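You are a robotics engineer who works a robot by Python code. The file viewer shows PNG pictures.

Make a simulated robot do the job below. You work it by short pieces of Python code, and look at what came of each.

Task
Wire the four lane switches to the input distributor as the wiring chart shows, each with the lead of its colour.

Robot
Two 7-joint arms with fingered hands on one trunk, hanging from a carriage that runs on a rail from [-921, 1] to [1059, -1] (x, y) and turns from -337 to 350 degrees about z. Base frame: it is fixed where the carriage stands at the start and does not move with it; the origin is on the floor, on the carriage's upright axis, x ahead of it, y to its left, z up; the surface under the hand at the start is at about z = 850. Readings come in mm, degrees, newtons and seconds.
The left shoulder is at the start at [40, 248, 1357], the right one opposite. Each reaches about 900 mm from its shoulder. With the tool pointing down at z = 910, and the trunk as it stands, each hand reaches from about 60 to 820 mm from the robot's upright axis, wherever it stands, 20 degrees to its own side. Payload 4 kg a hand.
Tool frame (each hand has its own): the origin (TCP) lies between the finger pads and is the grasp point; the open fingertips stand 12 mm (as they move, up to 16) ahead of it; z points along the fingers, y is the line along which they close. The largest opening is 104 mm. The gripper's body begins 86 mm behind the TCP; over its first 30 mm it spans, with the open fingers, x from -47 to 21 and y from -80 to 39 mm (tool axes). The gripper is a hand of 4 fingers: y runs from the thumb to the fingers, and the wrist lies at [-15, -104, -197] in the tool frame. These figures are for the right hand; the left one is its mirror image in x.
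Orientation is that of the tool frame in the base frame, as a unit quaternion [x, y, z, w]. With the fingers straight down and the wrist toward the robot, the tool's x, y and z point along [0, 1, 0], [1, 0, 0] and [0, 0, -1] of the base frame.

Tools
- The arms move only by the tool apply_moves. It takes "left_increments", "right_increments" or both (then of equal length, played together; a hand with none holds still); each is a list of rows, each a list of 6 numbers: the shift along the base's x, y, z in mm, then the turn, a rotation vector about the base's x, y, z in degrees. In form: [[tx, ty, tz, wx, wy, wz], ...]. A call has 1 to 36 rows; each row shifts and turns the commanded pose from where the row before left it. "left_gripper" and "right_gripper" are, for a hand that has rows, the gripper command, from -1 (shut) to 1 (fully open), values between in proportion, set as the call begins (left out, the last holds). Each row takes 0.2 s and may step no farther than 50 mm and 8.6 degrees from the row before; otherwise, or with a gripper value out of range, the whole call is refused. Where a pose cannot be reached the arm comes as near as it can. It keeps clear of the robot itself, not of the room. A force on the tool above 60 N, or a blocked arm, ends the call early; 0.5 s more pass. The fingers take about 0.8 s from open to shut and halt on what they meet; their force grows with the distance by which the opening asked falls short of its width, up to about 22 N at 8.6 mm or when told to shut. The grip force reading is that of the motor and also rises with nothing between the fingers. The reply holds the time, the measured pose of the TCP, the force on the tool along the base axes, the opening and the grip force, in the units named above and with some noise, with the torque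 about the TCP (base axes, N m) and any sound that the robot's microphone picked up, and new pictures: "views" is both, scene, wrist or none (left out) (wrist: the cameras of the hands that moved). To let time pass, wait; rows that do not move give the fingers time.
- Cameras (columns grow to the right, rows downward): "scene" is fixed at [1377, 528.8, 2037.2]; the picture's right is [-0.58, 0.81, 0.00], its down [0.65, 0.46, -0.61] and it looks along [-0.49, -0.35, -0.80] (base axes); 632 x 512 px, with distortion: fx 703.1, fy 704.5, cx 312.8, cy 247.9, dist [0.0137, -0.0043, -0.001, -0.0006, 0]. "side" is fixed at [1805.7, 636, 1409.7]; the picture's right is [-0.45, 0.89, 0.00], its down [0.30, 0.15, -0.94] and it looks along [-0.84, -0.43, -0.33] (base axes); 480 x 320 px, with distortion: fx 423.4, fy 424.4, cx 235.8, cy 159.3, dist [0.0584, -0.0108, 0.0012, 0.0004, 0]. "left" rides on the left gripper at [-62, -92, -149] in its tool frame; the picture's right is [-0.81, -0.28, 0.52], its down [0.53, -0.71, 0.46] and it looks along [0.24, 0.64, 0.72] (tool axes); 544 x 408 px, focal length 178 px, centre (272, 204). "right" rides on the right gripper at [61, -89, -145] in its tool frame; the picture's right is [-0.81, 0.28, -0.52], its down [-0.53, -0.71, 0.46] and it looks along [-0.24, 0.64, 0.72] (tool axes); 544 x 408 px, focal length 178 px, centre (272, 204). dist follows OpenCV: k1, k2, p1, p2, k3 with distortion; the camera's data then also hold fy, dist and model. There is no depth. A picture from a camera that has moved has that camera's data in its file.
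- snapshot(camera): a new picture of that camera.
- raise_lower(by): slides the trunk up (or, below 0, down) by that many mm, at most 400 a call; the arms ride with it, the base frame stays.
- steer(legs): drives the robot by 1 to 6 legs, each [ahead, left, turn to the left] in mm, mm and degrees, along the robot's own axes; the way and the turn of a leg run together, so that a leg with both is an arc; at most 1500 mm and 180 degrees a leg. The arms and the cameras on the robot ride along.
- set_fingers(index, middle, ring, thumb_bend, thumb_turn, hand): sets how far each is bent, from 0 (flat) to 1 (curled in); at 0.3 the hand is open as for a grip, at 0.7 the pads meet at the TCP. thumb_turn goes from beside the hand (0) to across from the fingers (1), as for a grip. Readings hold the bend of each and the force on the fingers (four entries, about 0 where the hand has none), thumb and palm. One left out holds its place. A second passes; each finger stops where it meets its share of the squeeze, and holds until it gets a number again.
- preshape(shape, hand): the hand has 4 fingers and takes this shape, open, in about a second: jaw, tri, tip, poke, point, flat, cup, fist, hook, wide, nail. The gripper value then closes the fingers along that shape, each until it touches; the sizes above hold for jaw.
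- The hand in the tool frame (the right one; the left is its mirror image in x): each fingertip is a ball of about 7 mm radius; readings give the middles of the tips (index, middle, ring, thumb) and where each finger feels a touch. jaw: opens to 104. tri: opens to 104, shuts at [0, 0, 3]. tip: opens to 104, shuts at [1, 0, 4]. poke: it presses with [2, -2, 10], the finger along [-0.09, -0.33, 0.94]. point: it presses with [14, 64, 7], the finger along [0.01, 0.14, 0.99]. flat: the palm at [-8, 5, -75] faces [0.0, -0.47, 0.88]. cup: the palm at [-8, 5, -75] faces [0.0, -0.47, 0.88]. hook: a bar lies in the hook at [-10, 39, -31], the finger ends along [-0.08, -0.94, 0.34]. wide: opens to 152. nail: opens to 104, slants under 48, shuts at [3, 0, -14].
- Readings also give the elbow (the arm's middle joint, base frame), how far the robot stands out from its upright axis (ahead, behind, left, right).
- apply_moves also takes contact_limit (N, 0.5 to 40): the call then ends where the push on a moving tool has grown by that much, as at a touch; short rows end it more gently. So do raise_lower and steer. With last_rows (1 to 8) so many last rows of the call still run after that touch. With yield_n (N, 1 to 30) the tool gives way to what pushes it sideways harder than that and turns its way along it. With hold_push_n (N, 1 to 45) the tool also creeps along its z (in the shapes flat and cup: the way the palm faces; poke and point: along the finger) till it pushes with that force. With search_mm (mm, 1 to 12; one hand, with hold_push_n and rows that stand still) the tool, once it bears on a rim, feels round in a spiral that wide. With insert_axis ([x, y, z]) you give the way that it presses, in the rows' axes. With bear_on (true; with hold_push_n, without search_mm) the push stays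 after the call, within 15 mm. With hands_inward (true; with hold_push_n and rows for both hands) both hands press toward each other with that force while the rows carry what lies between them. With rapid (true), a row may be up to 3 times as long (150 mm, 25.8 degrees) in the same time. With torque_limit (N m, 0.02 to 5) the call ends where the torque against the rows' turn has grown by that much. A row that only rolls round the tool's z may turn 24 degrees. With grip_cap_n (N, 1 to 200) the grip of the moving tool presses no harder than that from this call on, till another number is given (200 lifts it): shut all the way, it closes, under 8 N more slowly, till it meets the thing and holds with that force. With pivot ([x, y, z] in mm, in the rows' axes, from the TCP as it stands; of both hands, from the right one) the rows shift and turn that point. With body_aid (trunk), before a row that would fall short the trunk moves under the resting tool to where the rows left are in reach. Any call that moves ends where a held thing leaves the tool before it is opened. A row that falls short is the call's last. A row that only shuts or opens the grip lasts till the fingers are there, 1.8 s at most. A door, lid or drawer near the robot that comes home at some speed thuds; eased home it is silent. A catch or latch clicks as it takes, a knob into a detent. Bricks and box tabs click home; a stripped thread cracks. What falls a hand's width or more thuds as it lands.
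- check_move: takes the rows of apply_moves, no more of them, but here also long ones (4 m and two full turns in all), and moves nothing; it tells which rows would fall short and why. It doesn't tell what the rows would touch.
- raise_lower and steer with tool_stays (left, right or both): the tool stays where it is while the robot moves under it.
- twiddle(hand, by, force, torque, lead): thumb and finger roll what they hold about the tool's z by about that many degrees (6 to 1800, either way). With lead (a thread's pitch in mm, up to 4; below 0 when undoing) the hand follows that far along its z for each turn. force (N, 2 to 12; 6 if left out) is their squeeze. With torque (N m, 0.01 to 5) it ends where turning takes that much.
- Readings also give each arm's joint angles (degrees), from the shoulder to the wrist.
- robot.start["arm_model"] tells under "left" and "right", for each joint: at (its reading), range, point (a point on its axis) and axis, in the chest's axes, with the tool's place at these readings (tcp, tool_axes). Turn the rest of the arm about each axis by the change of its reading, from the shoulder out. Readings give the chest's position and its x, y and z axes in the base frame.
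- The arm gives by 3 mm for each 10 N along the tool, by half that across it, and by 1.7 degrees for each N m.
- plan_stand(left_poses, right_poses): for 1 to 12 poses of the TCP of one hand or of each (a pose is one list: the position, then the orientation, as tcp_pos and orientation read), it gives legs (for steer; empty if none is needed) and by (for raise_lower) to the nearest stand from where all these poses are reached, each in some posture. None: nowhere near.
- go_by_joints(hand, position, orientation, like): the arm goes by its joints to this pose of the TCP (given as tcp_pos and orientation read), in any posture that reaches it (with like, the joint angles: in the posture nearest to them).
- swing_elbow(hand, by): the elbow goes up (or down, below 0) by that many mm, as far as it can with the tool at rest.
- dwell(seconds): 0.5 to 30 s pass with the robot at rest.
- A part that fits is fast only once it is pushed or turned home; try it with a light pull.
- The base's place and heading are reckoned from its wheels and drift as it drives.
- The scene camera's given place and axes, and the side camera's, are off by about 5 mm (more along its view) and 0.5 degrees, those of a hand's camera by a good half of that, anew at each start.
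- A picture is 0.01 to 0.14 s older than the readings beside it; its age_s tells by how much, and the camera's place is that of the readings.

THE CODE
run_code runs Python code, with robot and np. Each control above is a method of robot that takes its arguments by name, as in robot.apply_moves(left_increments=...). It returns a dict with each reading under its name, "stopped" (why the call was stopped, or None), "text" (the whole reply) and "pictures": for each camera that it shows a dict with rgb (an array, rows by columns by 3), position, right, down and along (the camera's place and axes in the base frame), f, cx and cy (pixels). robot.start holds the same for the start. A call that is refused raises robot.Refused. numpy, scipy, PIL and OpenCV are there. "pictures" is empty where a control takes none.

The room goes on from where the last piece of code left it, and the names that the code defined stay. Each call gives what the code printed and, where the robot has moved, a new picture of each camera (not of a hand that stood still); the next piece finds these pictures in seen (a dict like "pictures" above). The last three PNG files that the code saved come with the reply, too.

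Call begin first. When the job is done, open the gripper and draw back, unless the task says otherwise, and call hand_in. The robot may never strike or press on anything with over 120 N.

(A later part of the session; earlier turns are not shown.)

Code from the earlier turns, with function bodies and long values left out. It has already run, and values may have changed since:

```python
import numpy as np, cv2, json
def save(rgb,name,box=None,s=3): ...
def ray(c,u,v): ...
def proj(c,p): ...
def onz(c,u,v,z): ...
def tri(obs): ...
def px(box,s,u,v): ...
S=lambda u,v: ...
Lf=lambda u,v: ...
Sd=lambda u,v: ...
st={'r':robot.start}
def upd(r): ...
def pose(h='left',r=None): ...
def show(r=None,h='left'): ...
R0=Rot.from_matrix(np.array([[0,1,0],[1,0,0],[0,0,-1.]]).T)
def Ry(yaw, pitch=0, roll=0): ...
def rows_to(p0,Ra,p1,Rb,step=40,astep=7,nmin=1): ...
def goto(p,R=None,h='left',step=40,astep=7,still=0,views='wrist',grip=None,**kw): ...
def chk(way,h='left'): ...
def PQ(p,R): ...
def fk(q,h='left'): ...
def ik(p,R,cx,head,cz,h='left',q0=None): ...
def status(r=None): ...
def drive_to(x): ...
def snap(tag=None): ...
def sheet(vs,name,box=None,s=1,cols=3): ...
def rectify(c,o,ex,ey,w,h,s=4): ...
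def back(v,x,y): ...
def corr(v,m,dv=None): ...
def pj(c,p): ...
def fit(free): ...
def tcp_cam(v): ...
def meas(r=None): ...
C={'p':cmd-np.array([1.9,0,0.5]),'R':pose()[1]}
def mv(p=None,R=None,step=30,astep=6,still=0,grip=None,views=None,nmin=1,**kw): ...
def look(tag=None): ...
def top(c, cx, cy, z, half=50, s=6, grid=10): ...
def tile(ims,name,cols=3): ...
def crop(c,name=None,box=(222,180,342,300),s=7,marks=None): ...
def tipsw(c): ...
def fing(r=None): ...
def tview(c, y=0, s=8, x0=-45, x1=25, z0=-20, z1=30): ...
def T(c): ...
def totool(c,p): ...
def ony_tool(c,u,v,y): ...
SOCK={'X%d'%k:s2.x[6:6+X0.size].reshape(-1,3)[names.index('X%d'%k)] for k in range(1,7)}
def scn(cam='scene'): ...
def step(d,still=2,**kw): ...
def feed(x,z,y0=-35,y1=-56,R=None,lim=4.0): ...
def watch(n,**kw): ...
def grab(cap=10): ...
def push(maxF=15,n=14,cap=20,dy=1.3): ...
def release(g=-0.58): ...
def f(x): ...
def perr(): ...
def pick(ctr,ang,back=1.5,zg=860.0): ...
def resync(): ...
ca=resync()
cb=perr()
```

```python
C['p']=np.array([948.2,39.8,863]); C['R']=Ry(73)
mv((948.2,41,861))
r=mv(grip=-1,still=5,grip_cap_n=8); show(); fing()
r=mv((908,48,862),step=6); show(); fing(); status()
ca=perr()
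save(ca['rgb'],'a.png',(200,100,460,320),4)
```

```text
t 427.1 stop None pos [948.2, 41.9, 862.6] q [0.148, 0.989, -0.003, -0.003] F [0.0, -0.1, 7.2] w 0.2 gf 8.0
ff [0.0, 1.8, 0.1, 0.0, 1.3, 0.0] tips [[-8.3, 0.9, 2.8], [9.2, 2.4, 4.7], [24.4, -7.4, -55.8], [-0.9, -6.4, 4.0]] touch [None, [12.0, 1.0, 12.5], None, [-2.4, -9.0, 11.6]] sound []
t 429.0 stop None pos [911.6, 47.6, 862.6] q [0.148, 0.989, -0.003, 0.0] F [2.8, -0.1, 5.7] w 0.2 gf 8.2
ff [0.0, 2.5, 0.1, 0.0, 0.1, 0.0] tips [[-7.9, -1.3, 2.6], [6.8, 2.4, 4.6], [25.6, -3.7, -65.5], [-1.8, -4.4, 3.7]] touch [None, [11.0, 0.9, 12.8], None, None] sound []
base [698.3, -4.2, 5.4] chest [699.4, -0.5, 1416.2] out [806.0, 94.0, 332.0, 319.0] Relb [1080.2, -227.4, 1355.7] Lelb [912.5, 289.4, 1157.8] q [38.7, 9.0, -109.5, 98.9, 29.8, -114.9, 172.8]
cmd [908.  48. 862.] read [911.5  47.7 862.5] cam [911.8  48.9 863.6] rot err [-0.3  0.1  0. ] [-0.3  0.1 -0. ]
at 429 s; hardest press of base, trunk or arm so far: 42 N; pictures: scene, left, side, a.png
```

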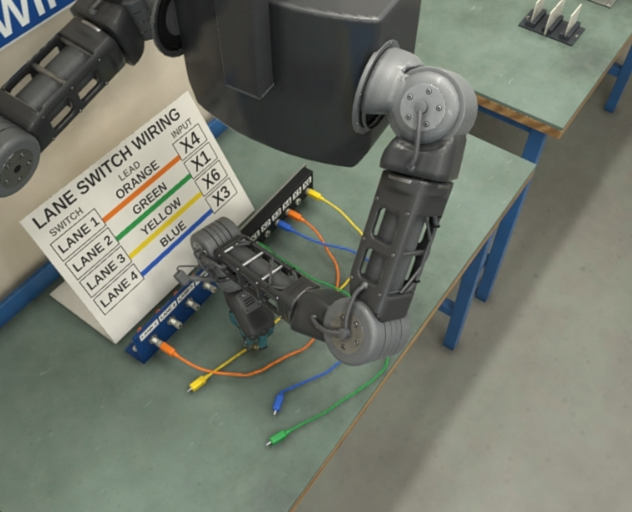

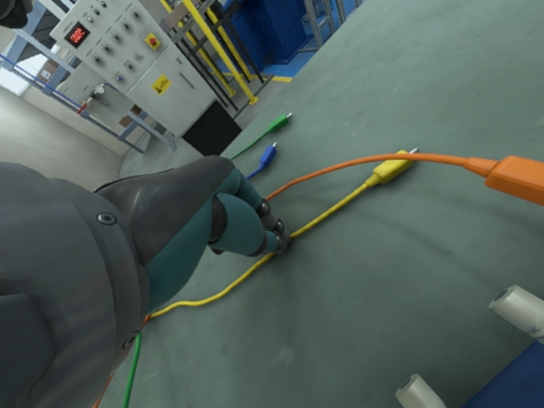

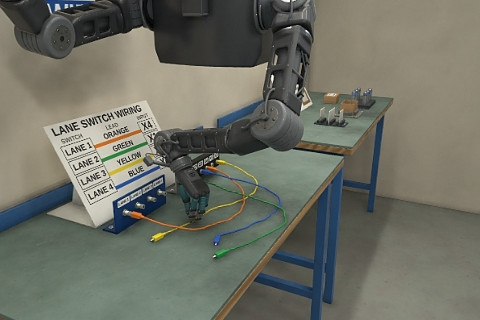

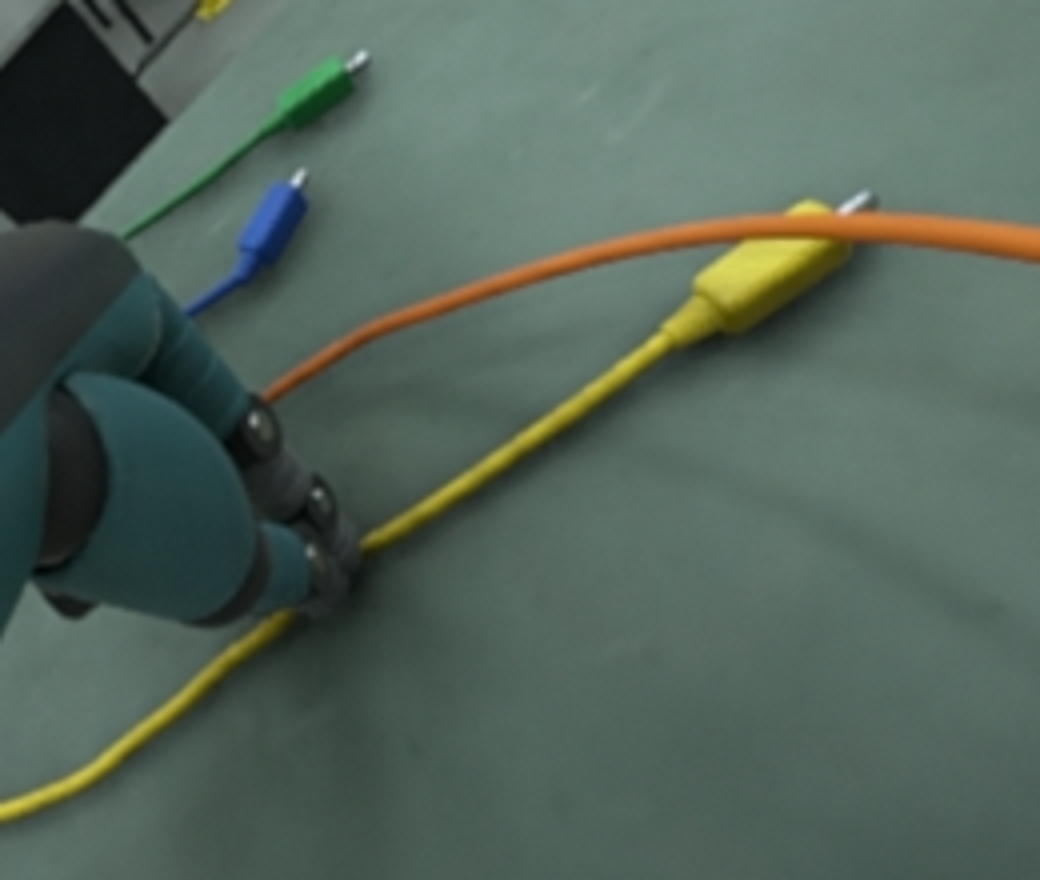

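```python
r=mv((860,62,862),Ry(70),step=6); show(); fing()
r=mv((812,76,862),Ry(68),step=6); show(); fing(); status()
ca=perr()
tile([top(ca,900,40,856,120,4,grid=20)],'a.png',1)
```

```text
off by [ 36.9 -11.5   0.4]
t 430.4 stop None pos [896.9, 50.5, 862.4] q [0.155, 0.988, -0.007, 0.0] F [2.5, -2.7, 9.1] w 0.2 gf 8.2
ff [0.0, 4.0, 0.1, 0.0, 0.0, 0.0] tips [[-7.9, -1.3, 2.6], [6.8, 2.4, 4.6], [25.6, -3.7, -65.5], [-1.8, -4.4, 3.7]] touch [None, [10.9, 1.2, 13.2], None, None] sound []
off by [ 76.3 -22.3   1.4]
t 431.2 stop None pos [888.3, 53.7, 863.4] q [0.162, 0.987, -0.012, 0.0] F [5.3, -2.2, 13.4] w 0.2 gf 7.6
ff [0.1, 6.6, 0.0, 0.0, 0.0, 0.0] tips [[-7.9, -1.3, 2.6], [6.8, 2.4, 4.6], [25.6, -3.7, -65.5], [-1.8, -4.4, 3.7]] touch [None, [11.0, 0.8, 13.6], None, None] sound []
base [698.3, -4.2, 5.4] chest [701.1, -0.0, 1417.8] out [807.0, 94.0, 345.0, 319.0] Relb [1079.1, -227.8, 1353.2] Lelb [897.8, 302.2, 1148.9] q [36.5, 11.2, -110.4, 102.3, 26.5, -115.2, 173.1]
cmd [812.  76. 862.] read [888.3  53.7 863.4] cam [888.3  56.2 862.4] rot err [-1.3  0.3  3.4] [-1.3  0.4  3.4]
at 432 s; hardest press of base, trunk or arm so far: 42 N; pictures: scene, left, side, a.png
```

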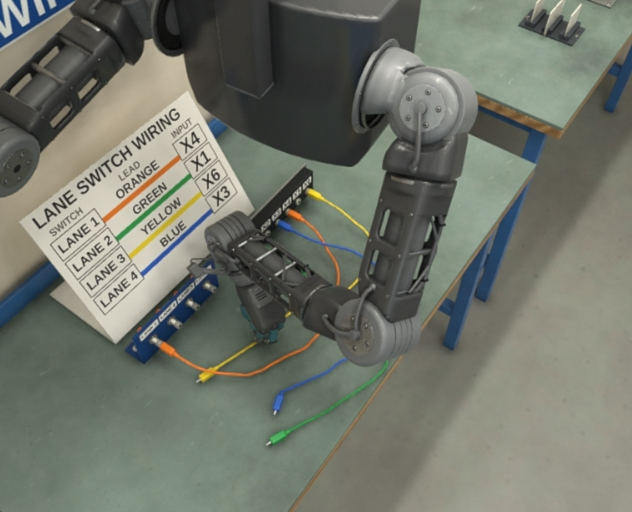

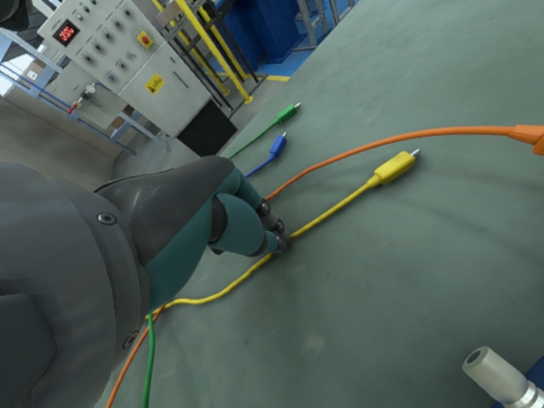

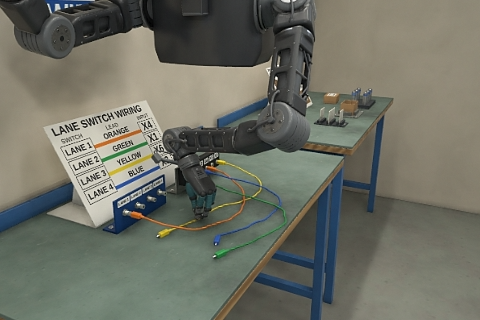

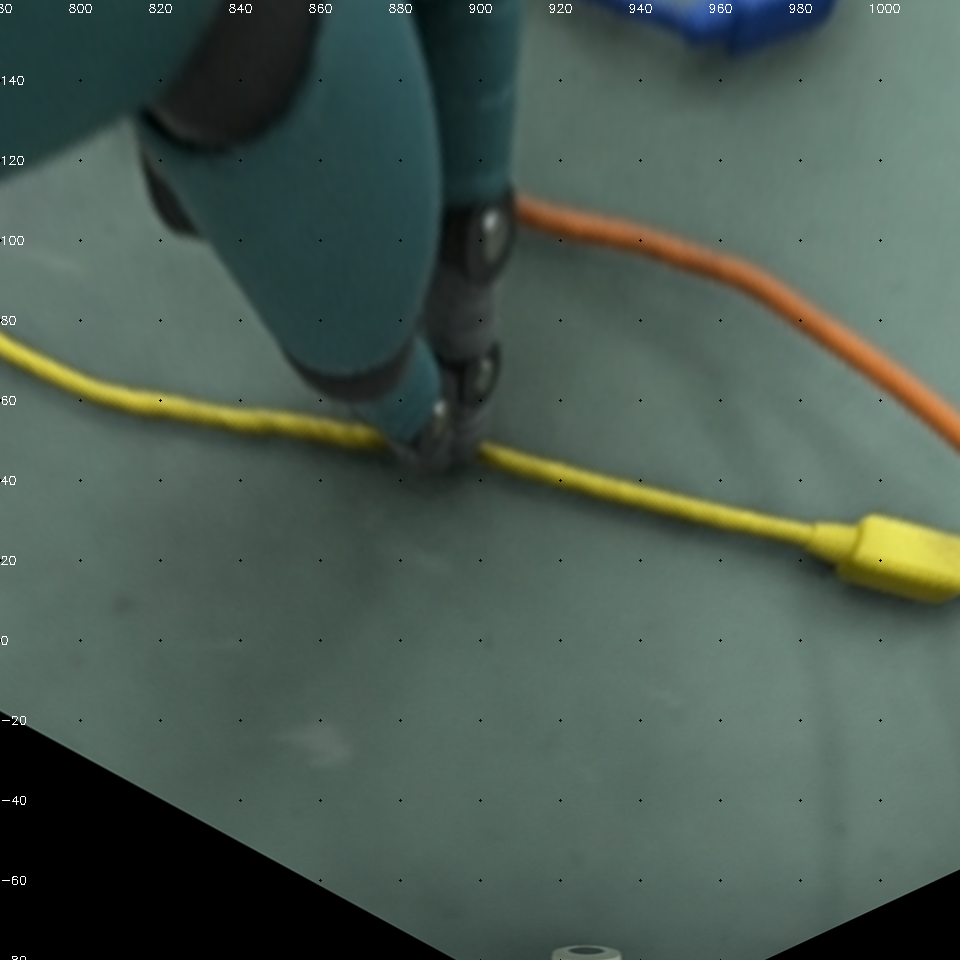

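```python
print([l for l in r['text'].split('\n') if not l.startswith(('left_','right_'))])
_mv=mv
def mv(p=None,R=None,**kw):
    r=_mv(p,R,**kw)
    if not r['stopped'] and np.linalg.norm(np.array(r['left_tcp_pos'])-C['p'])>6:
        print('SHORT',[l for l in r['text'].split('\n') if 'short' in l]); C['p'],C['R']=pose(); r['stopped']='short'
    return r
C['p'],C['R']=pose()
chk([((885,54,864),Ry(60)),((815,80,863),Ry(52))])
```

```text
['clock: 431.2', 'left hand out of reach, approached as far as the arm can: row 3 (row 3: joint 6, 7 at its end (1 is at the shoulder); short by 7.0 mm and 0.0 degrees)', "left joints allow a turn about the tool's z of: [170.0, 0.0]", 'trunk travel left (down, up): [-539.0, 224.0]', 'robot x, y, heading: [698.3, -4.2, 5.4]', 'stands out: [807.0, 94.0, 345.0, 319.0]', 'chest position: [701.1, -0.0, 1417.8]', 'chest axes: [[0.9961, 0.0886, 0.001], [-0.0886, 0.9961, -0.0002], [-0.001, 0.0001, 1.0]]', 'hardest press of base, trunk or arm so far: 42 N', 'stops so far: 1']
every row is in reach
left fingertips at the last pose, as now bent (base frame): [[815.0, 75.0, 854.0], [805.0, 87.0, 852.0], [787.0, 93.0, 923.0], [807.0, 77.0, 853.0]]
at 432 s; hardest press of base, trunk or arm so far: 42 N; pictures: scene, side
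```

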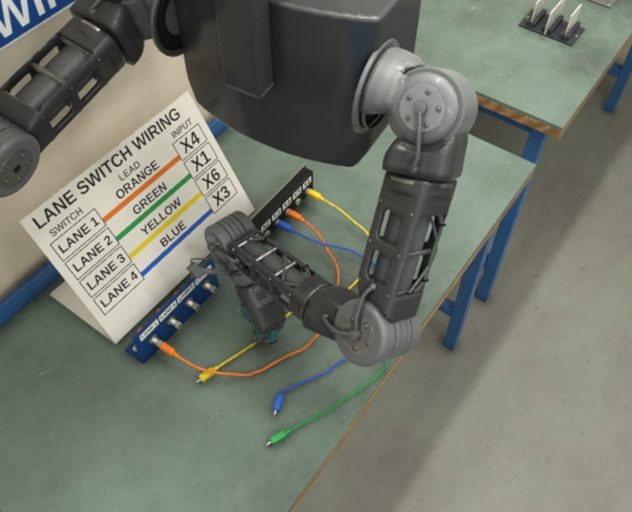

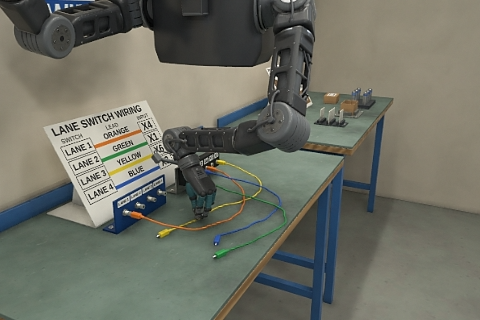

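```python
C['p']=C['p']+[-5.4,1,-6.4]
r=mv((884,55,862),Ry(62),step=3,astep=3); show(); fing(); perr()
r=mv((850,68,862),Ry(58),step=6); show(); fing()
if not r['stopped']: r=mv((815,82,862),Ry(55),step=6); show(); fing(); status()
ca=perr()
tile([top(ca,900,40,856,120,4,grid=20)],'a.png',1)
```

```text
t 432.9 stop None pos [885.2, 55.9, 862.8] q [0.24, 0.971, 0.005, -0.001] F [1.0, -0.6, 1.2] w 0.2 gf 7.7
ff [0.0, 0.1, 0.0, 0.0, 0.1, 0.1] tips [[-8.2, -1.7, 3.0], [6.8, 2.4, 4.6], [25.6, -3.7, -65.5], [-1.8, -4.4, 3.7]] touch None sound []
cmd [884.  55. 862.] read [885.2  55.9 862.8] cam [886.4  57.6 863.6] rot err [ 0.6 -0.1  0.3] [ 0.6 -0.   0.2]
t 435.3 stop None pos [849.9, 68.8, 863.2] q [0.276, 0.961, 0.004, -0.004] F [0.5, -1.0, 3.0] w 0.2 gf 7.6
ff [0.1, 0.1, 0.0, 0.0, 0.0, 0.0] tips [[-8.2, -1.7, 3.0], [6.8, 2.4, 4.6], [25.6, -3.7, -65.5], [-1.8, -4.4, 3.7]] touch None sound []
off by [13.5 -2.9  1.1]
SHORT ['left hand out of reach, approached as far as the arm can: row 6 (row 6: joint 6, 7 at its end (1 is at the shoulder); short by 7.0 mm and 1.0 degrees)']
t 436.8 stop short pos [828.5, 79.1, 863.1] q [0.295, 0.955, -0.002, -0.003] F [3.2, -2.3, 8.1] w 0.2 gf 8.1
ff [0.0, 1.7, 0.1, 0.0, 0.1, 0.0] tips [[-8.2, -1.7, 3.0], [6.8, 2.4, 4.6], [25.6, -3.7, -65.5], [-1.8, -4.4, 3.7]] touch [None, [10.9, 1.4, 13.6], None, None] sound []
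base [698.3, -4.1, 5.4] chest [700.3, -0.4, 1416.8] out [806.0, 94.0, 359.0, 319.0] Relb [1081.3, -228.1, 1354.4] Lelb [905.8, 307.4, 1158.3] q [39.4, 11.6, -124.7, 110.5, 22.1, -115.4, 172.7]
cmd [828.5  79.1 863.1] read [828.4  79.2 863.1] cam [829.8  78.7 863. ] rot err [-0.  -0.1  0. ] [-0.  -0.1  0. ]
at 437 s; hardest press of base, trunk or arm so far: 42 N; pictures: scene, left, side, a.png
```

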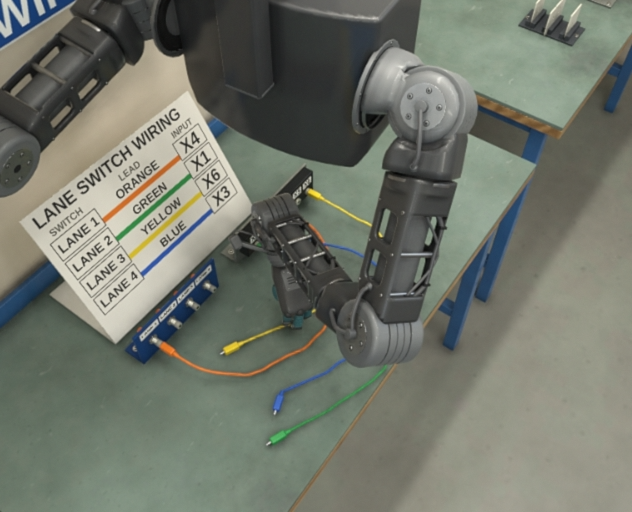

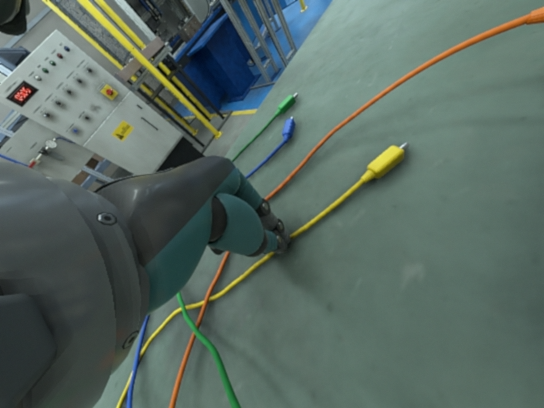

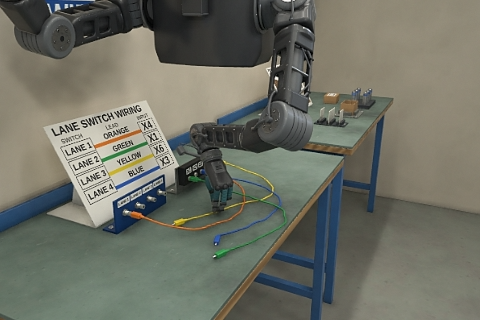

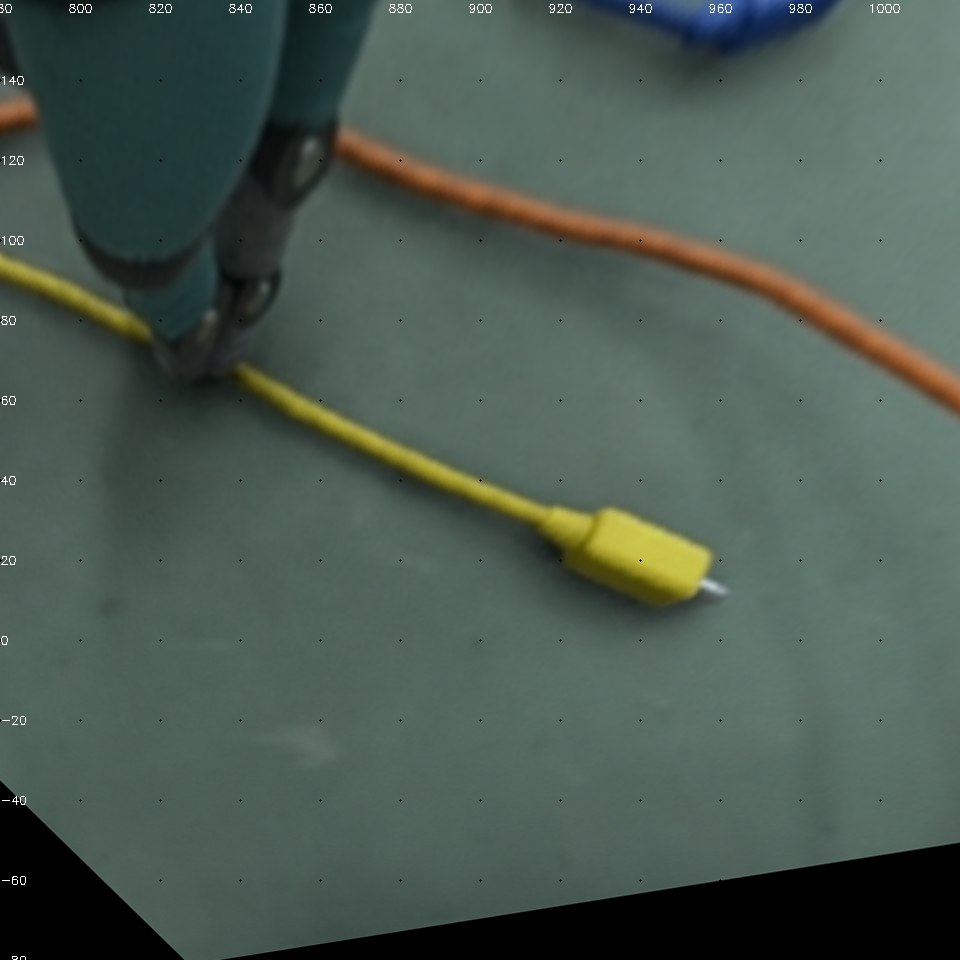

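```python
r=upd(robot.apply_moves(left_increments=[[4,-1,4,0,0,-2],[0]*6]))
r=upd(robot.apply_moves(left_increments=[[0]*6]*4,left_gripper=-0.56)); fing()
r=upd(robot.apply_moves(left_increments=[[3,0,10,0,0,-2]]*4+[[15,0,8,0,0,-4]]*4)); show()
c=look(); C['p']=(c['p']+c['pc'])/2; C['R']=c['Rc']; print(C['p'],np.degrees((C['R']*R0.inv()).as_rotvec())); status()
r=upd(robot.swing_elbow(hand='left',by=-150)); status(); perr()
```

```text
ff [0.0, 0.1, 0.1, 0.0, 0.1, 0.0] tips [[-8.4, 19.6, 4.3], [9.7, 18.6, 4.2], [26.0, -6.9, -54.3], [-0.3, -20.2, 3.0]] touch None sound []
t 441.7 stop None pos [902.6, 78.5, 936.4] q [0.503, 0.864, 0.001, -0.007] F [0.1, -0.6, 0.1] w 23.6 gf 0.0
[903.2  78.8 935.9] [ 0.6  0.5 29.6]
base [698.3, -4.1, 5.4] chest [699.9, -0.1, 1416.8] out [806.0, 94.0, 381.0, 319.0] Relb [1081.3, -228.1, 1354.4] Lelb [976.8, 327.1, 1235.7] q [59.3, 14.1, -128.4, 125.5, 21.7, -110.1, 151.9]
base [698.3, -4.1, 5.4] chest [700.0, -0.1, 1417.3] out [806.0, 94.0, 444.0, 319.0] Relb [1080.1, -228.9, 1357.9] Lelb [741.2, 386.2, 1121.6] q [6.3, 29.2, -83.4, 125.5, -26.4, -108.0, 101.6]
cmd [903.2  78.8 935.9] read [902.6  78.8 936.2] cam [903.4  78.6 935.4] rot err [-0.  0. -0.] [0. 0. 0.]
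at 445 s; hardest press of base, trunk or arm so far: 42 N; pictures: scene, left, side
```

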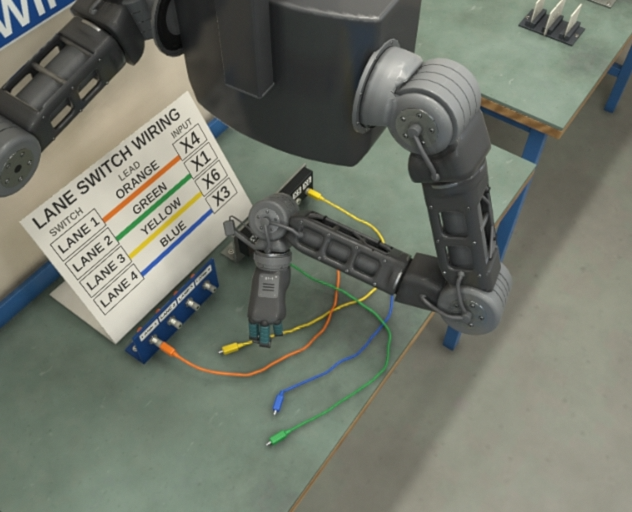

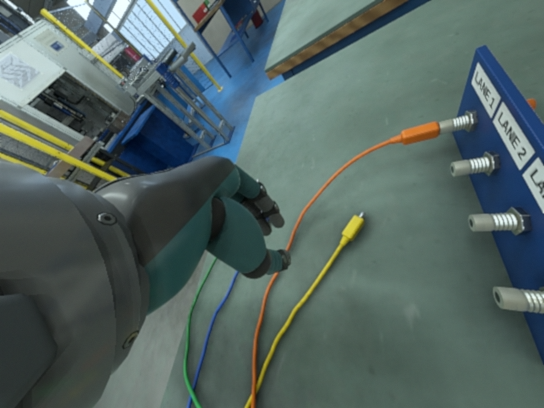

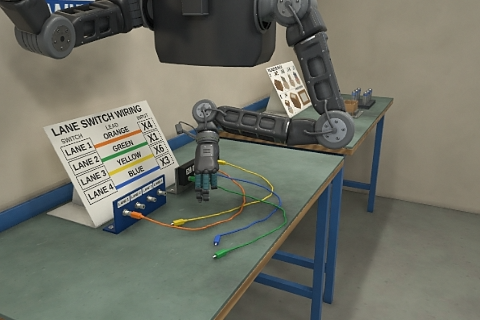

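```python
r=mv((905,55,905),Ry(50)); status()
r=mv((905,45,895),Ry(67)); status(); ca=perr()
r=mv((920,55,890),Ry(67)); status(); cb=perr()
tile([top(c,940,20,856,45,7) for c in (ca,cb)],'a.png',2)
```

```text
base [698.3, -4.2, 5.4] chest [700.3, -0.9, 1419.3] out [806.0, 94.0, 372.0, 319.0] Relb [1079.7, -230.0, 1354.5] Lelb [678.8, 301.2, 1097.5] q [-7.8, 15.2, -69.9, 112.4, -37.7, -109.5, 107.4]
base [698.2, -4.1, 5.4] chest [700.2, -1.0, 1418.9] out [806.0, 94.0, 323.0, 319.0] Relb [1082.3, -227.9, 1354.9] Lelb [654.8, 249.4, 1094.4] q [-13.1, 5.5, -62.2, 105.1, -42.2, -112.9, 115.6]
cmd [905.  45. 895.] read [903.1  43.6 893.7] cam [904.6  46.  894.6] rot err [ 0.1 -0.2  0.3] [-0.  -0.1  0.3]
base [698.3, -4.2, 5.4] chest [700.1, -1.0, 1418.9] out [806.0, 94.0, 327.0, 319.0] Relb [1082.3, -227.9, 1354.9] Lelb [663.3, 255.5, 1096.3] q [-12.0, 6.2, -60.3, 105.0, -40.9, -111.6, 114.3]
cmd [920.  55. 890.] read [919.4  54.  890.3] cam [919.5  56.2 890.3] rot err [ 0.  -0.2  0.3] [-0.  -0.1  0.3]
at 449 s; hardest press of base, trunk or arm so far: 42 N; pictures: scene, left, side, a.png
```

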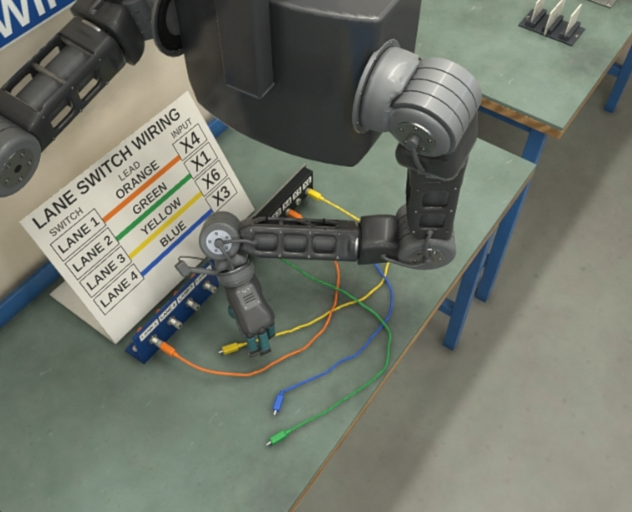

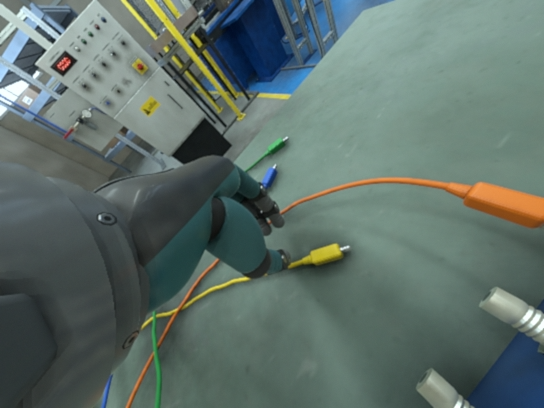

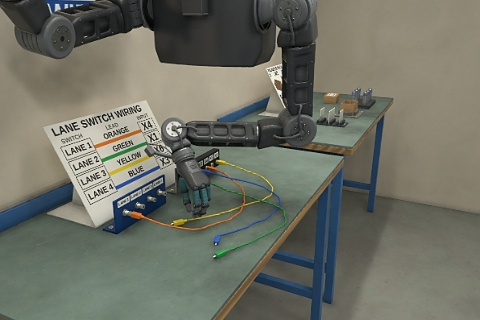

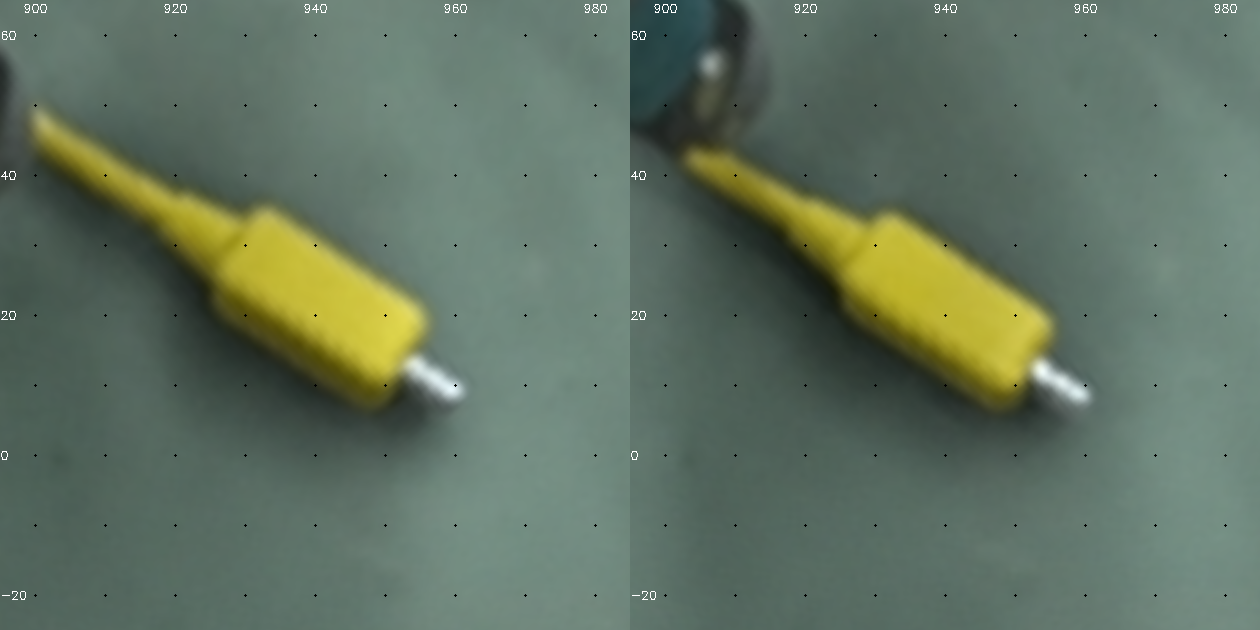

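```python
c0,c1=pick((940.3,20.2),-32.4,zg=860.5)
tile([crop(c,s=8,box=(250,195,325,280)) for c in (c0,c1)],'b.png',2)
if abs(st['r']['left_tcp_pos'][2]-862)<2.5:
    c1,c2=grab()
    sk=SOCK['L3']
    mv((930,15,915),Ry(25),step=15,astep=5)
    mv((925,-5,912),Ry(0),step=15,astep=5)
    r=mv((sk[0]+1.3,-22,sk[2]+6.8),Ry(0),step=8); show(); fing()
    c3=perr(); status()
    tile([tview(c,-1.5) for c in (c1,c2,c3)],'c.png',3)
    tile([crop(c3,marks=[sk,sk+[0,10,0],sk+[0,20,0],sk+[0,30,0]],s=8,box=(245,175,365,280))],'a.png',1)
```

```text
STOPPED stopped in row 5 (left hand): the force on the tool changed by as much as was asked; the commanded pose now lies on the row's line, as far along as the tool got
t 453.2 stop stopped in row 5 (left hand): the force on the tool changed by as much as was asked; the commanded pose now lies on the row's line, as far along as the tool got pos [936.8, 19.4, 862.4] q [0.279, 0.96, 0.001, 0.0] F [0.6, 0.0, 0.1] w 23.7 gf 0.0
ff [0.1, 0.0, 0.1, 0.1, 0.9, 0.0] tips [[-8.4, 19.6, 4.3], [9.7, 18.6, 4.2], [26.0, -6.9, -54.3], [0.5, -19.3, 2.8]] touch [None, None, None, [-3.7, -21.8, 12.3]] sound []
[938.6  21.3 862.3] [939.6  20.8 862.8] [939.   21.  861.9]
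t 456.1 stop None pos [938.6, 21.3, 862.3] q [0.279, 0.96, 0.002, 0.0] F [-0.4, 0.0, 0.6] w 8.4 gf 9.9
ff [4.8, 4.7, 0.0, 0.1, 9.6, 0.0] tips [[-8.1, 11.3, 3.9], [9.2, 11.1, 3.7], [25.0, -5.1, -65.3], [0.1, -12.5, 3.2]] touch [[-9.4, 6.6, 4.3], [9.2, 6.0, 3.7], None, [0.1, -7.3, 3.7]] sound []
ff [4.7, 4.8, 0.0, 0.1, 9.5, 0.0] tips [[-8.1, 11.3, 3.9], [9.2, 11.1, 3.7], [25.4, -4.7, -65.1], [0.1, -12.5, 3.2]] touch [[-8.5, 6.3, 4.2], [9.3, 5.8, 3.4], None, [-0.5, -7.5, 3.2]] sound []
t 463.0 stop None pos [923.6, -21.8, 906.9] q [0.708, 0.706, 0.001, 0.001] F [-0.1, 0.4, -0.8] w 8.2 gf 10.3
ff [4.7, 4.9, 0.0, 0.1, 9.5, 0.0] tips [[-8.3, 11.0, 3.9], [8.1, 9.7, 4.1], [25.4, -4.7, -65.1], [0.2, -12.6, 3.0]] touch [[-7.9, 5.6, 4.0], [7.8, 4.8, 4.5], None, [-0.6, -7.3, 3.3]] sound []
cmd [925.6 -22.  904.7] read [923.6 -21.8 906.9] cam [923.3 -23.4 905.7] rot err [-0.2 -0.1 -0.1] [ 0.  -0.2 -0.2]
base [698.3, -4.2, 5.4] chest [700.2, -0.8, 1419.4] out [806.0, 94.0, 392.0, 319.0] Relb [1083.2, -227.8, 1355.3] Lelb [725.9, 334.4, 1100.2] q [1.9, 19.8, -79.3, 114.3, -30.3, -85.3, 75.1]
at 464 s; hardest press of base, trunk or arm so far: 42 N; pictures: scene, left, side, b.png, c.png, a.png
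```

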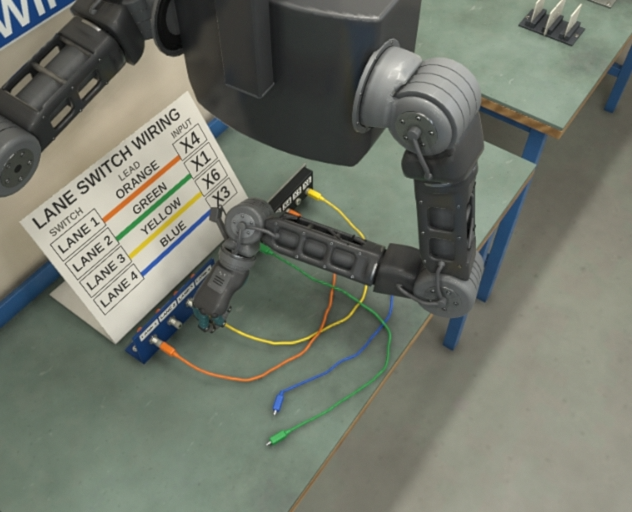

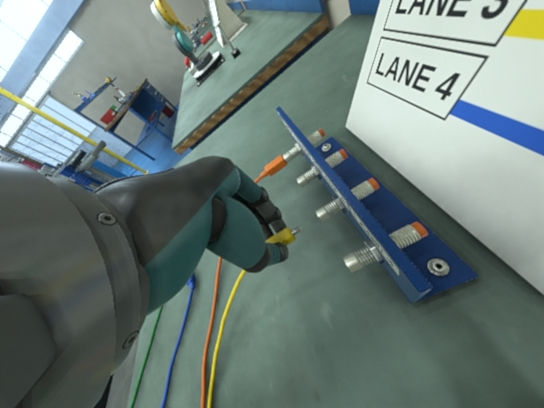

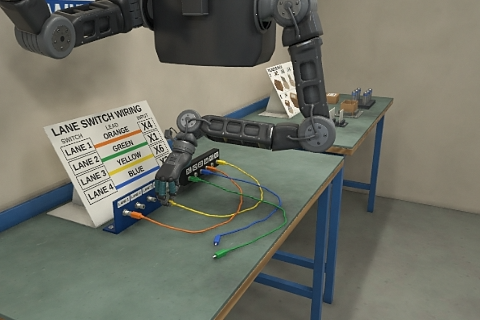

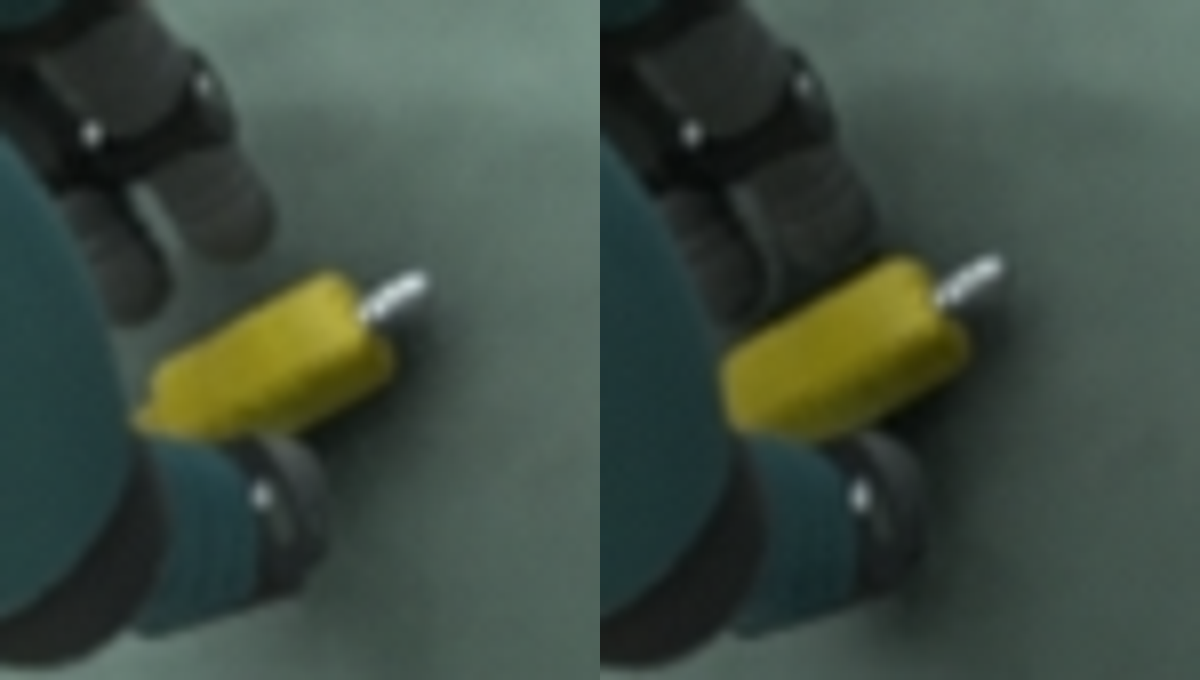

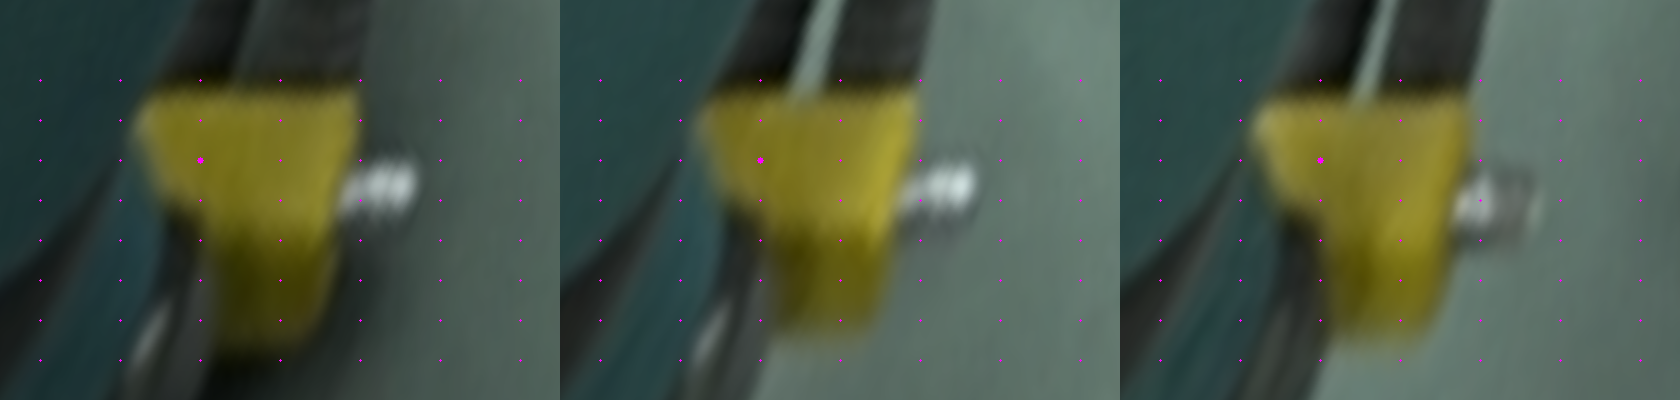

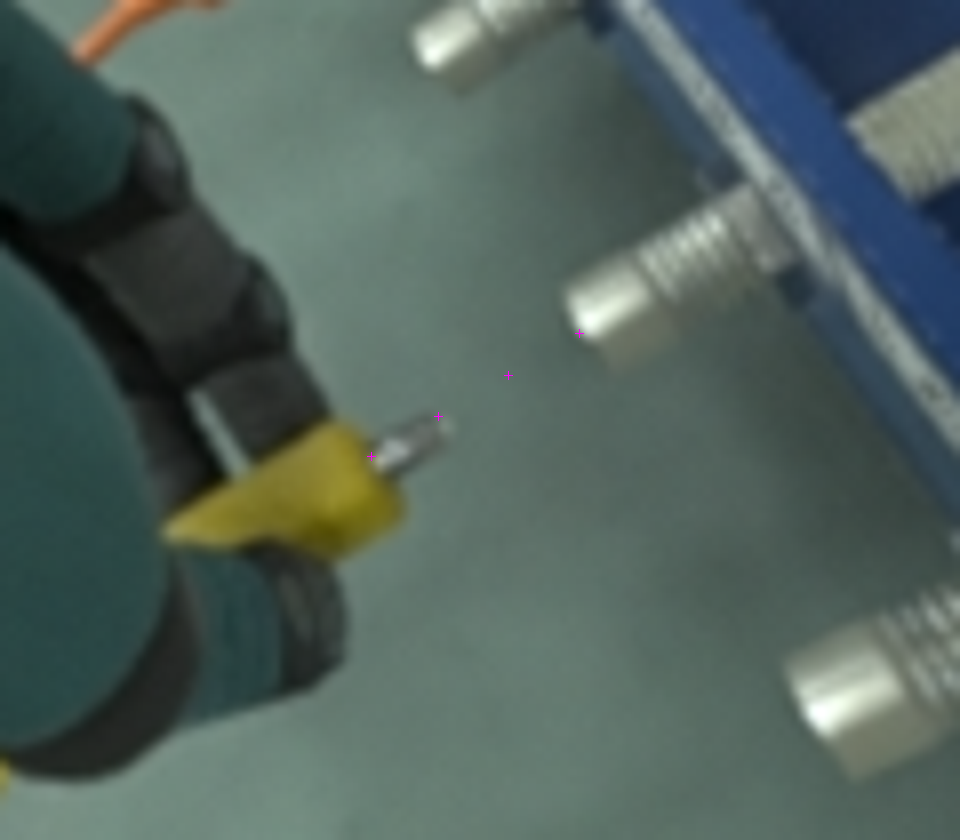

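```python
r=feed(927.5,903.4,y0=-37,y1=-58,lim=3.0)
c6=perr()
ok=False
if (c6['p'][1]+c6['pc'][1])/2<-44.0:
    ok=push(maxF=14,n=14,cap=20); print(ok)
    if ok: r=step([0,-1.0,0])
    fing()
c7=perr()
tile([crop(c,s=8,box=(255,190,335,270),marks=[sk]) for c in (c6,c7)],'a.png',2)
```

```text
STOPPED stopped in row 11 (left hand): the force on the tool changed by as much as was asked; the commanded pose now lies on the row's line, as far along as the tool got
t 467.4 stop stopped in row 11 (left hand): the force on the tool changed by as much as was asked; the commanded pose now lies on the row's line, as far along as the tool got pos [926.2, -45.6, 904.7] q [0.708, 0.706, 0.001, 0.001] F [-0.7, 0.8, -0.5] w 8.6 gf 10.0
ff [4.1, 5.2, 0.0, 0.0, 9.6, 0.0] tips [[-8.1, 9.8, 4.4], [8.8, 10.7, 4.4], [25.4, -4.7, -65.1], [0.7, -12.5, 3.0]] touch [[-7.8, 5.1, 2.6], [9.1, 6.2, 4.4], None, [0.9, -5.7, 3.4]] sound []
cmd [927.5 -45.6 903.4] read [926.2 -45.6 904.7] cam [925.8 -46.3 903.7] rot err [-0.2  0.  -0. ] [ 0.  -0.2 -0.2]
pos [925.5, -46.5, 904.2] F [-0.44, 2.32, -0.23] tq [0.0, 0.0, 0.01] ff [4.2, 5.1] 9.5 []
pos [926.3, -46.0, 903.0] F [-0.23, 4.07, 0.18] tq [0.05, 0.06, 0.0] ff [3.7, 5.1] 9.4 []
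pos [927.1, -48.0, 904.0] F [-0.63, 4.7, 1.01] tq [-0.02, 0.0, -0.03] ff [9.2, 9.0] 19.2 []
pos [925.0, -48.0, 904.1] F [-0.83, 5.48, 0.88] tq [0.0, 0.04, 0.03] ff [9.2, 9.3] 19.3 []
pos [925.1, -48.3, 904.2] F [-0.91, 6.54, 0.57] tq [0.0, 0.02, -0.01] ff [9.2, 9.3] 19.4 []
pos [925.4, -49.0, 903.4] F [-0.59, 7.93, 1.23] tq [-0.02, 0.0, -0.02] ff [9.3, 9.4] 19.6 []
pos [925.5, -49.2, 903.7] F [-0.53, 8.27, 0.6] tq [0.0, -0.02, -0.01] ff [9.1, 9.4] 19.4 []
pos [927.2, -49.9, 903.5] F [-0.38, 9.89, 0.51] tq [0.02, -0.01, -0.05] ff [9.4, 9.7] 19.6 []
pos [927.4, -50.4, 903.7] F [0.42, 11.13, 1.06] tq [0.05, 0.01, 0.03] ff [10.3, 9.5] 19.7 []
pos [927.0, -51.5, 904.6] F [0.63, 11.99, 0.5] tq [-0.01, 0.01, -0.01] ff [9.3, 9.6] 20.0 []
pos [925.4, -54.6, 905.2] F [-1.74, 9.43, 0.25] tq [0.03, 0.0, -0.05] ff [9.7, 8.6] 19.7 ['heard: snap']
True
pos [925.4, -55.0, 905.2] F [-1.82, 9.83, 1.68] tq [0.01, 0.01, -0.08] ff [9.5, 8.8] 19.7 []
ff [9.5, 8.8, 0.0, 0.0, 19.7, 0.1] tips [[-6.3, 9.7, 4.3], [11.1, 8.6, 3.4], [25.4, -4.7, -65.1], [1.4, -12.4, 2.5]] touch [[-6.0, 5.3, 4.1], [11.1, 4.0, 3.8], None, [1.5, -8.2, 3.3]] sound []
cmd [926.7 -60.9 904.7] read [925.5 -55.  905.2] cam [927.  -54.7 905.7] rot err [ 0.6 -0.   0. ] [ 0.6 -0.1 -0.1]
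at 477 s; hardest press of base, trunk or arm so far: 42 N; pictures: scene, left, side, a.png
```

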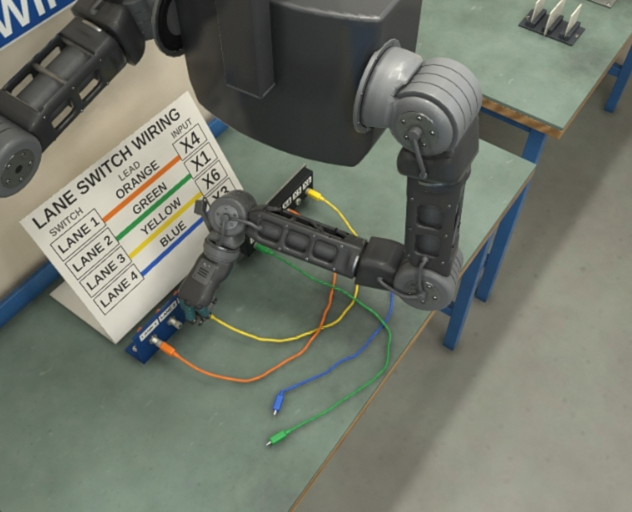

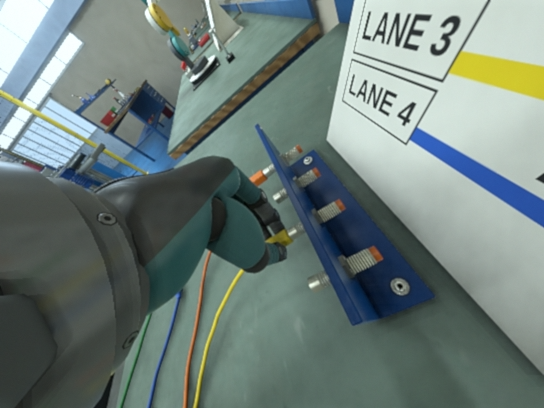

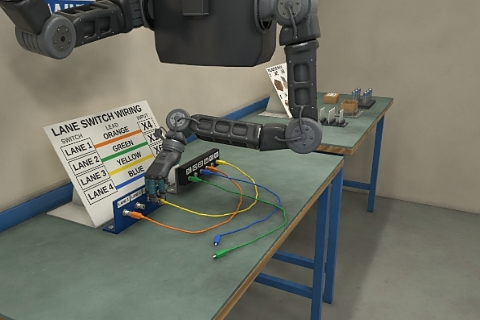

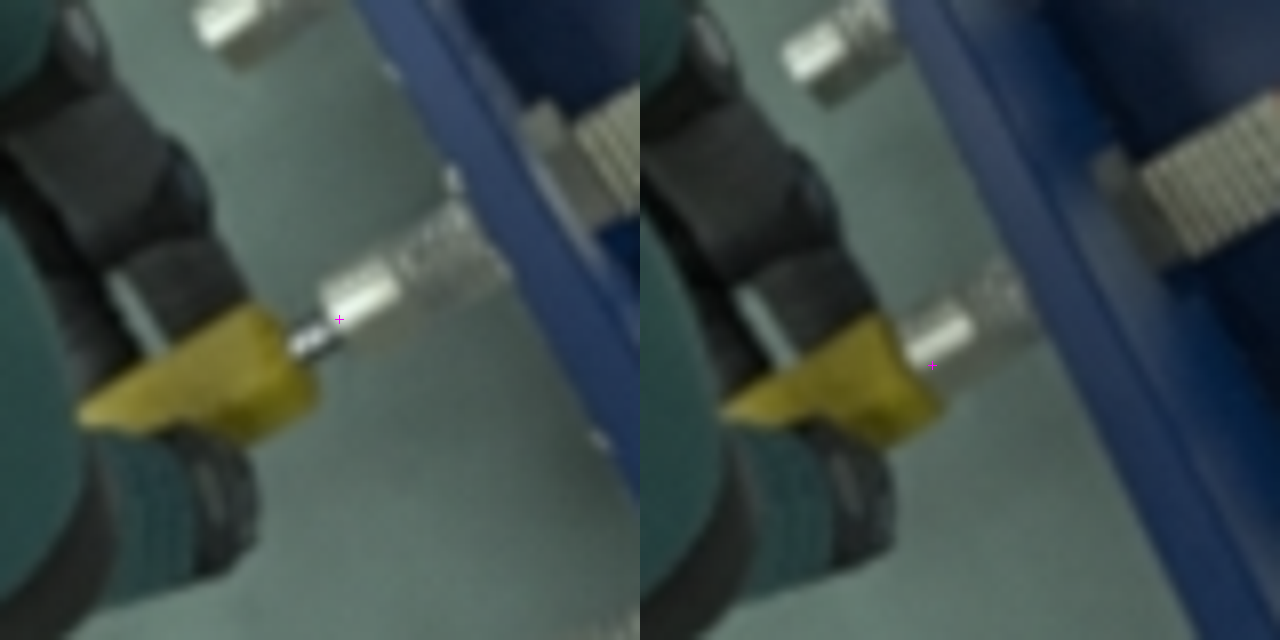

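```python
release(g=-0.56)
r=mv((940,120,940),Ry(30)); status(); ca=resync()
chk([((945,160,910),Ry(75)),((950,170,895),Ry(110)),((976,162,890),Ry(110)),((976,162,861),Ry(110))])
tile([top(ca,990,175,856,60,6)],'a.png',1)
```

```text
pos [925.8, -55.1, 905.0] F [-0.56, 11.18, 2.81] tq [0.05, 0.04, 0.01] ff [9.5, 10.2] 20.5 []
pos [925.8, -54.9, 905.1] F [-0.54, 9.26, 1.07] tq [0.05, 0.05, 0.02] ff [9.5, 10.1] 20.5 []
pos [925.7, -54.5, 905.1] F [-0.08, 6.42, 0.94] tq [0.06, 0.04, 0.0] ff [9.8, 10.1] 19.8 []
pos [926.2, -54.7, 906.0] F [-0.38, 5.73, 1.13] tq [0.05, 0.03, -0.02] ff [7.4, 6.5] 14.5 []
pos [926.0, -54.7, 906.1] F [-0.24, 3.27, 0.15] tq [0.02, -0.01, -0.06] ff [7.4, 6.6] 14.0 []
pos [925.0, -53.9, 905.5] F [0.31, 0.24, -0.03] tq [0.01, 0.01, -0.06] ff [7.5, 6.7] 13.9 []
pos [925.7, -52.9, 905.5] F [-0.52, -1.97, 0.47] tq [0.0, -0.01, -0.05] ff [7.0, 6.0] 13.8 []
pos [925.8, -53.2, 905.3] F [-1.14, -1.85, 0.09] tq [-0.04, 0.05, -0.05] ff [7.1, 6.0] 14.8 []
pos [925.2, -52.5, 904.5] F [-0.43, -0.5, 0.21] tq [0.01, 0.02, 0.0] ff [0.1, 0.0] 0.1 []
ff [0.1, 0.0, 0.0, 0.0, 0.1, 0.0] tips [[-8.9, 18.0, 3.6], [8.0, 17.1, 4.4], [24.7, -7.2, -56.1], [0.2, -19.9, 2.7]] touch None sound []
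t 486.4 stop None pos [925.9, -47.9, 916.2] q [0.705, 0.709, 0.001, 0.0] F [-0.5, 0.5, 0.4] w 23.8 gf 0.1
t 487.8 stop None pos [925.7, -33.0, 954.7] q [0.705, 0.709, 0.001, 0.001] F [-0.2, -0.3, -0.8] w 23.8 gf 0.1
base [698.2, -4.2, 5.4] chest [698.4, 0.3, 1418.0] out [806.0, 94.0, 470.0, 319.0] Relb [1080.5, -231.2, 1354.5] Lelb [681.7, 396.6, 1130.4] q [-7.1, 31.7, -64.1, 128.6, -30.5, -97.5, 89.3]
cmd [940. 120. 940.] read [939.4 117.7 941.3] cam [938.8 119.6 940.2] rot err [-0.2 -0.1  0.3] [-0.2 -0.   0.3]
every row is in reach
left fingertips at the last pose, as now bent (base frame): [[978.0, 183.0, 857.0], [962.0, 177.0, 857.0], [955.0, 148.0, 917.0], [982.0, 145.0, 858.0]]
at 490 s; hardest press of base, trunk or arm so far: 42 N; pictures: scene, left, side, a.png
```

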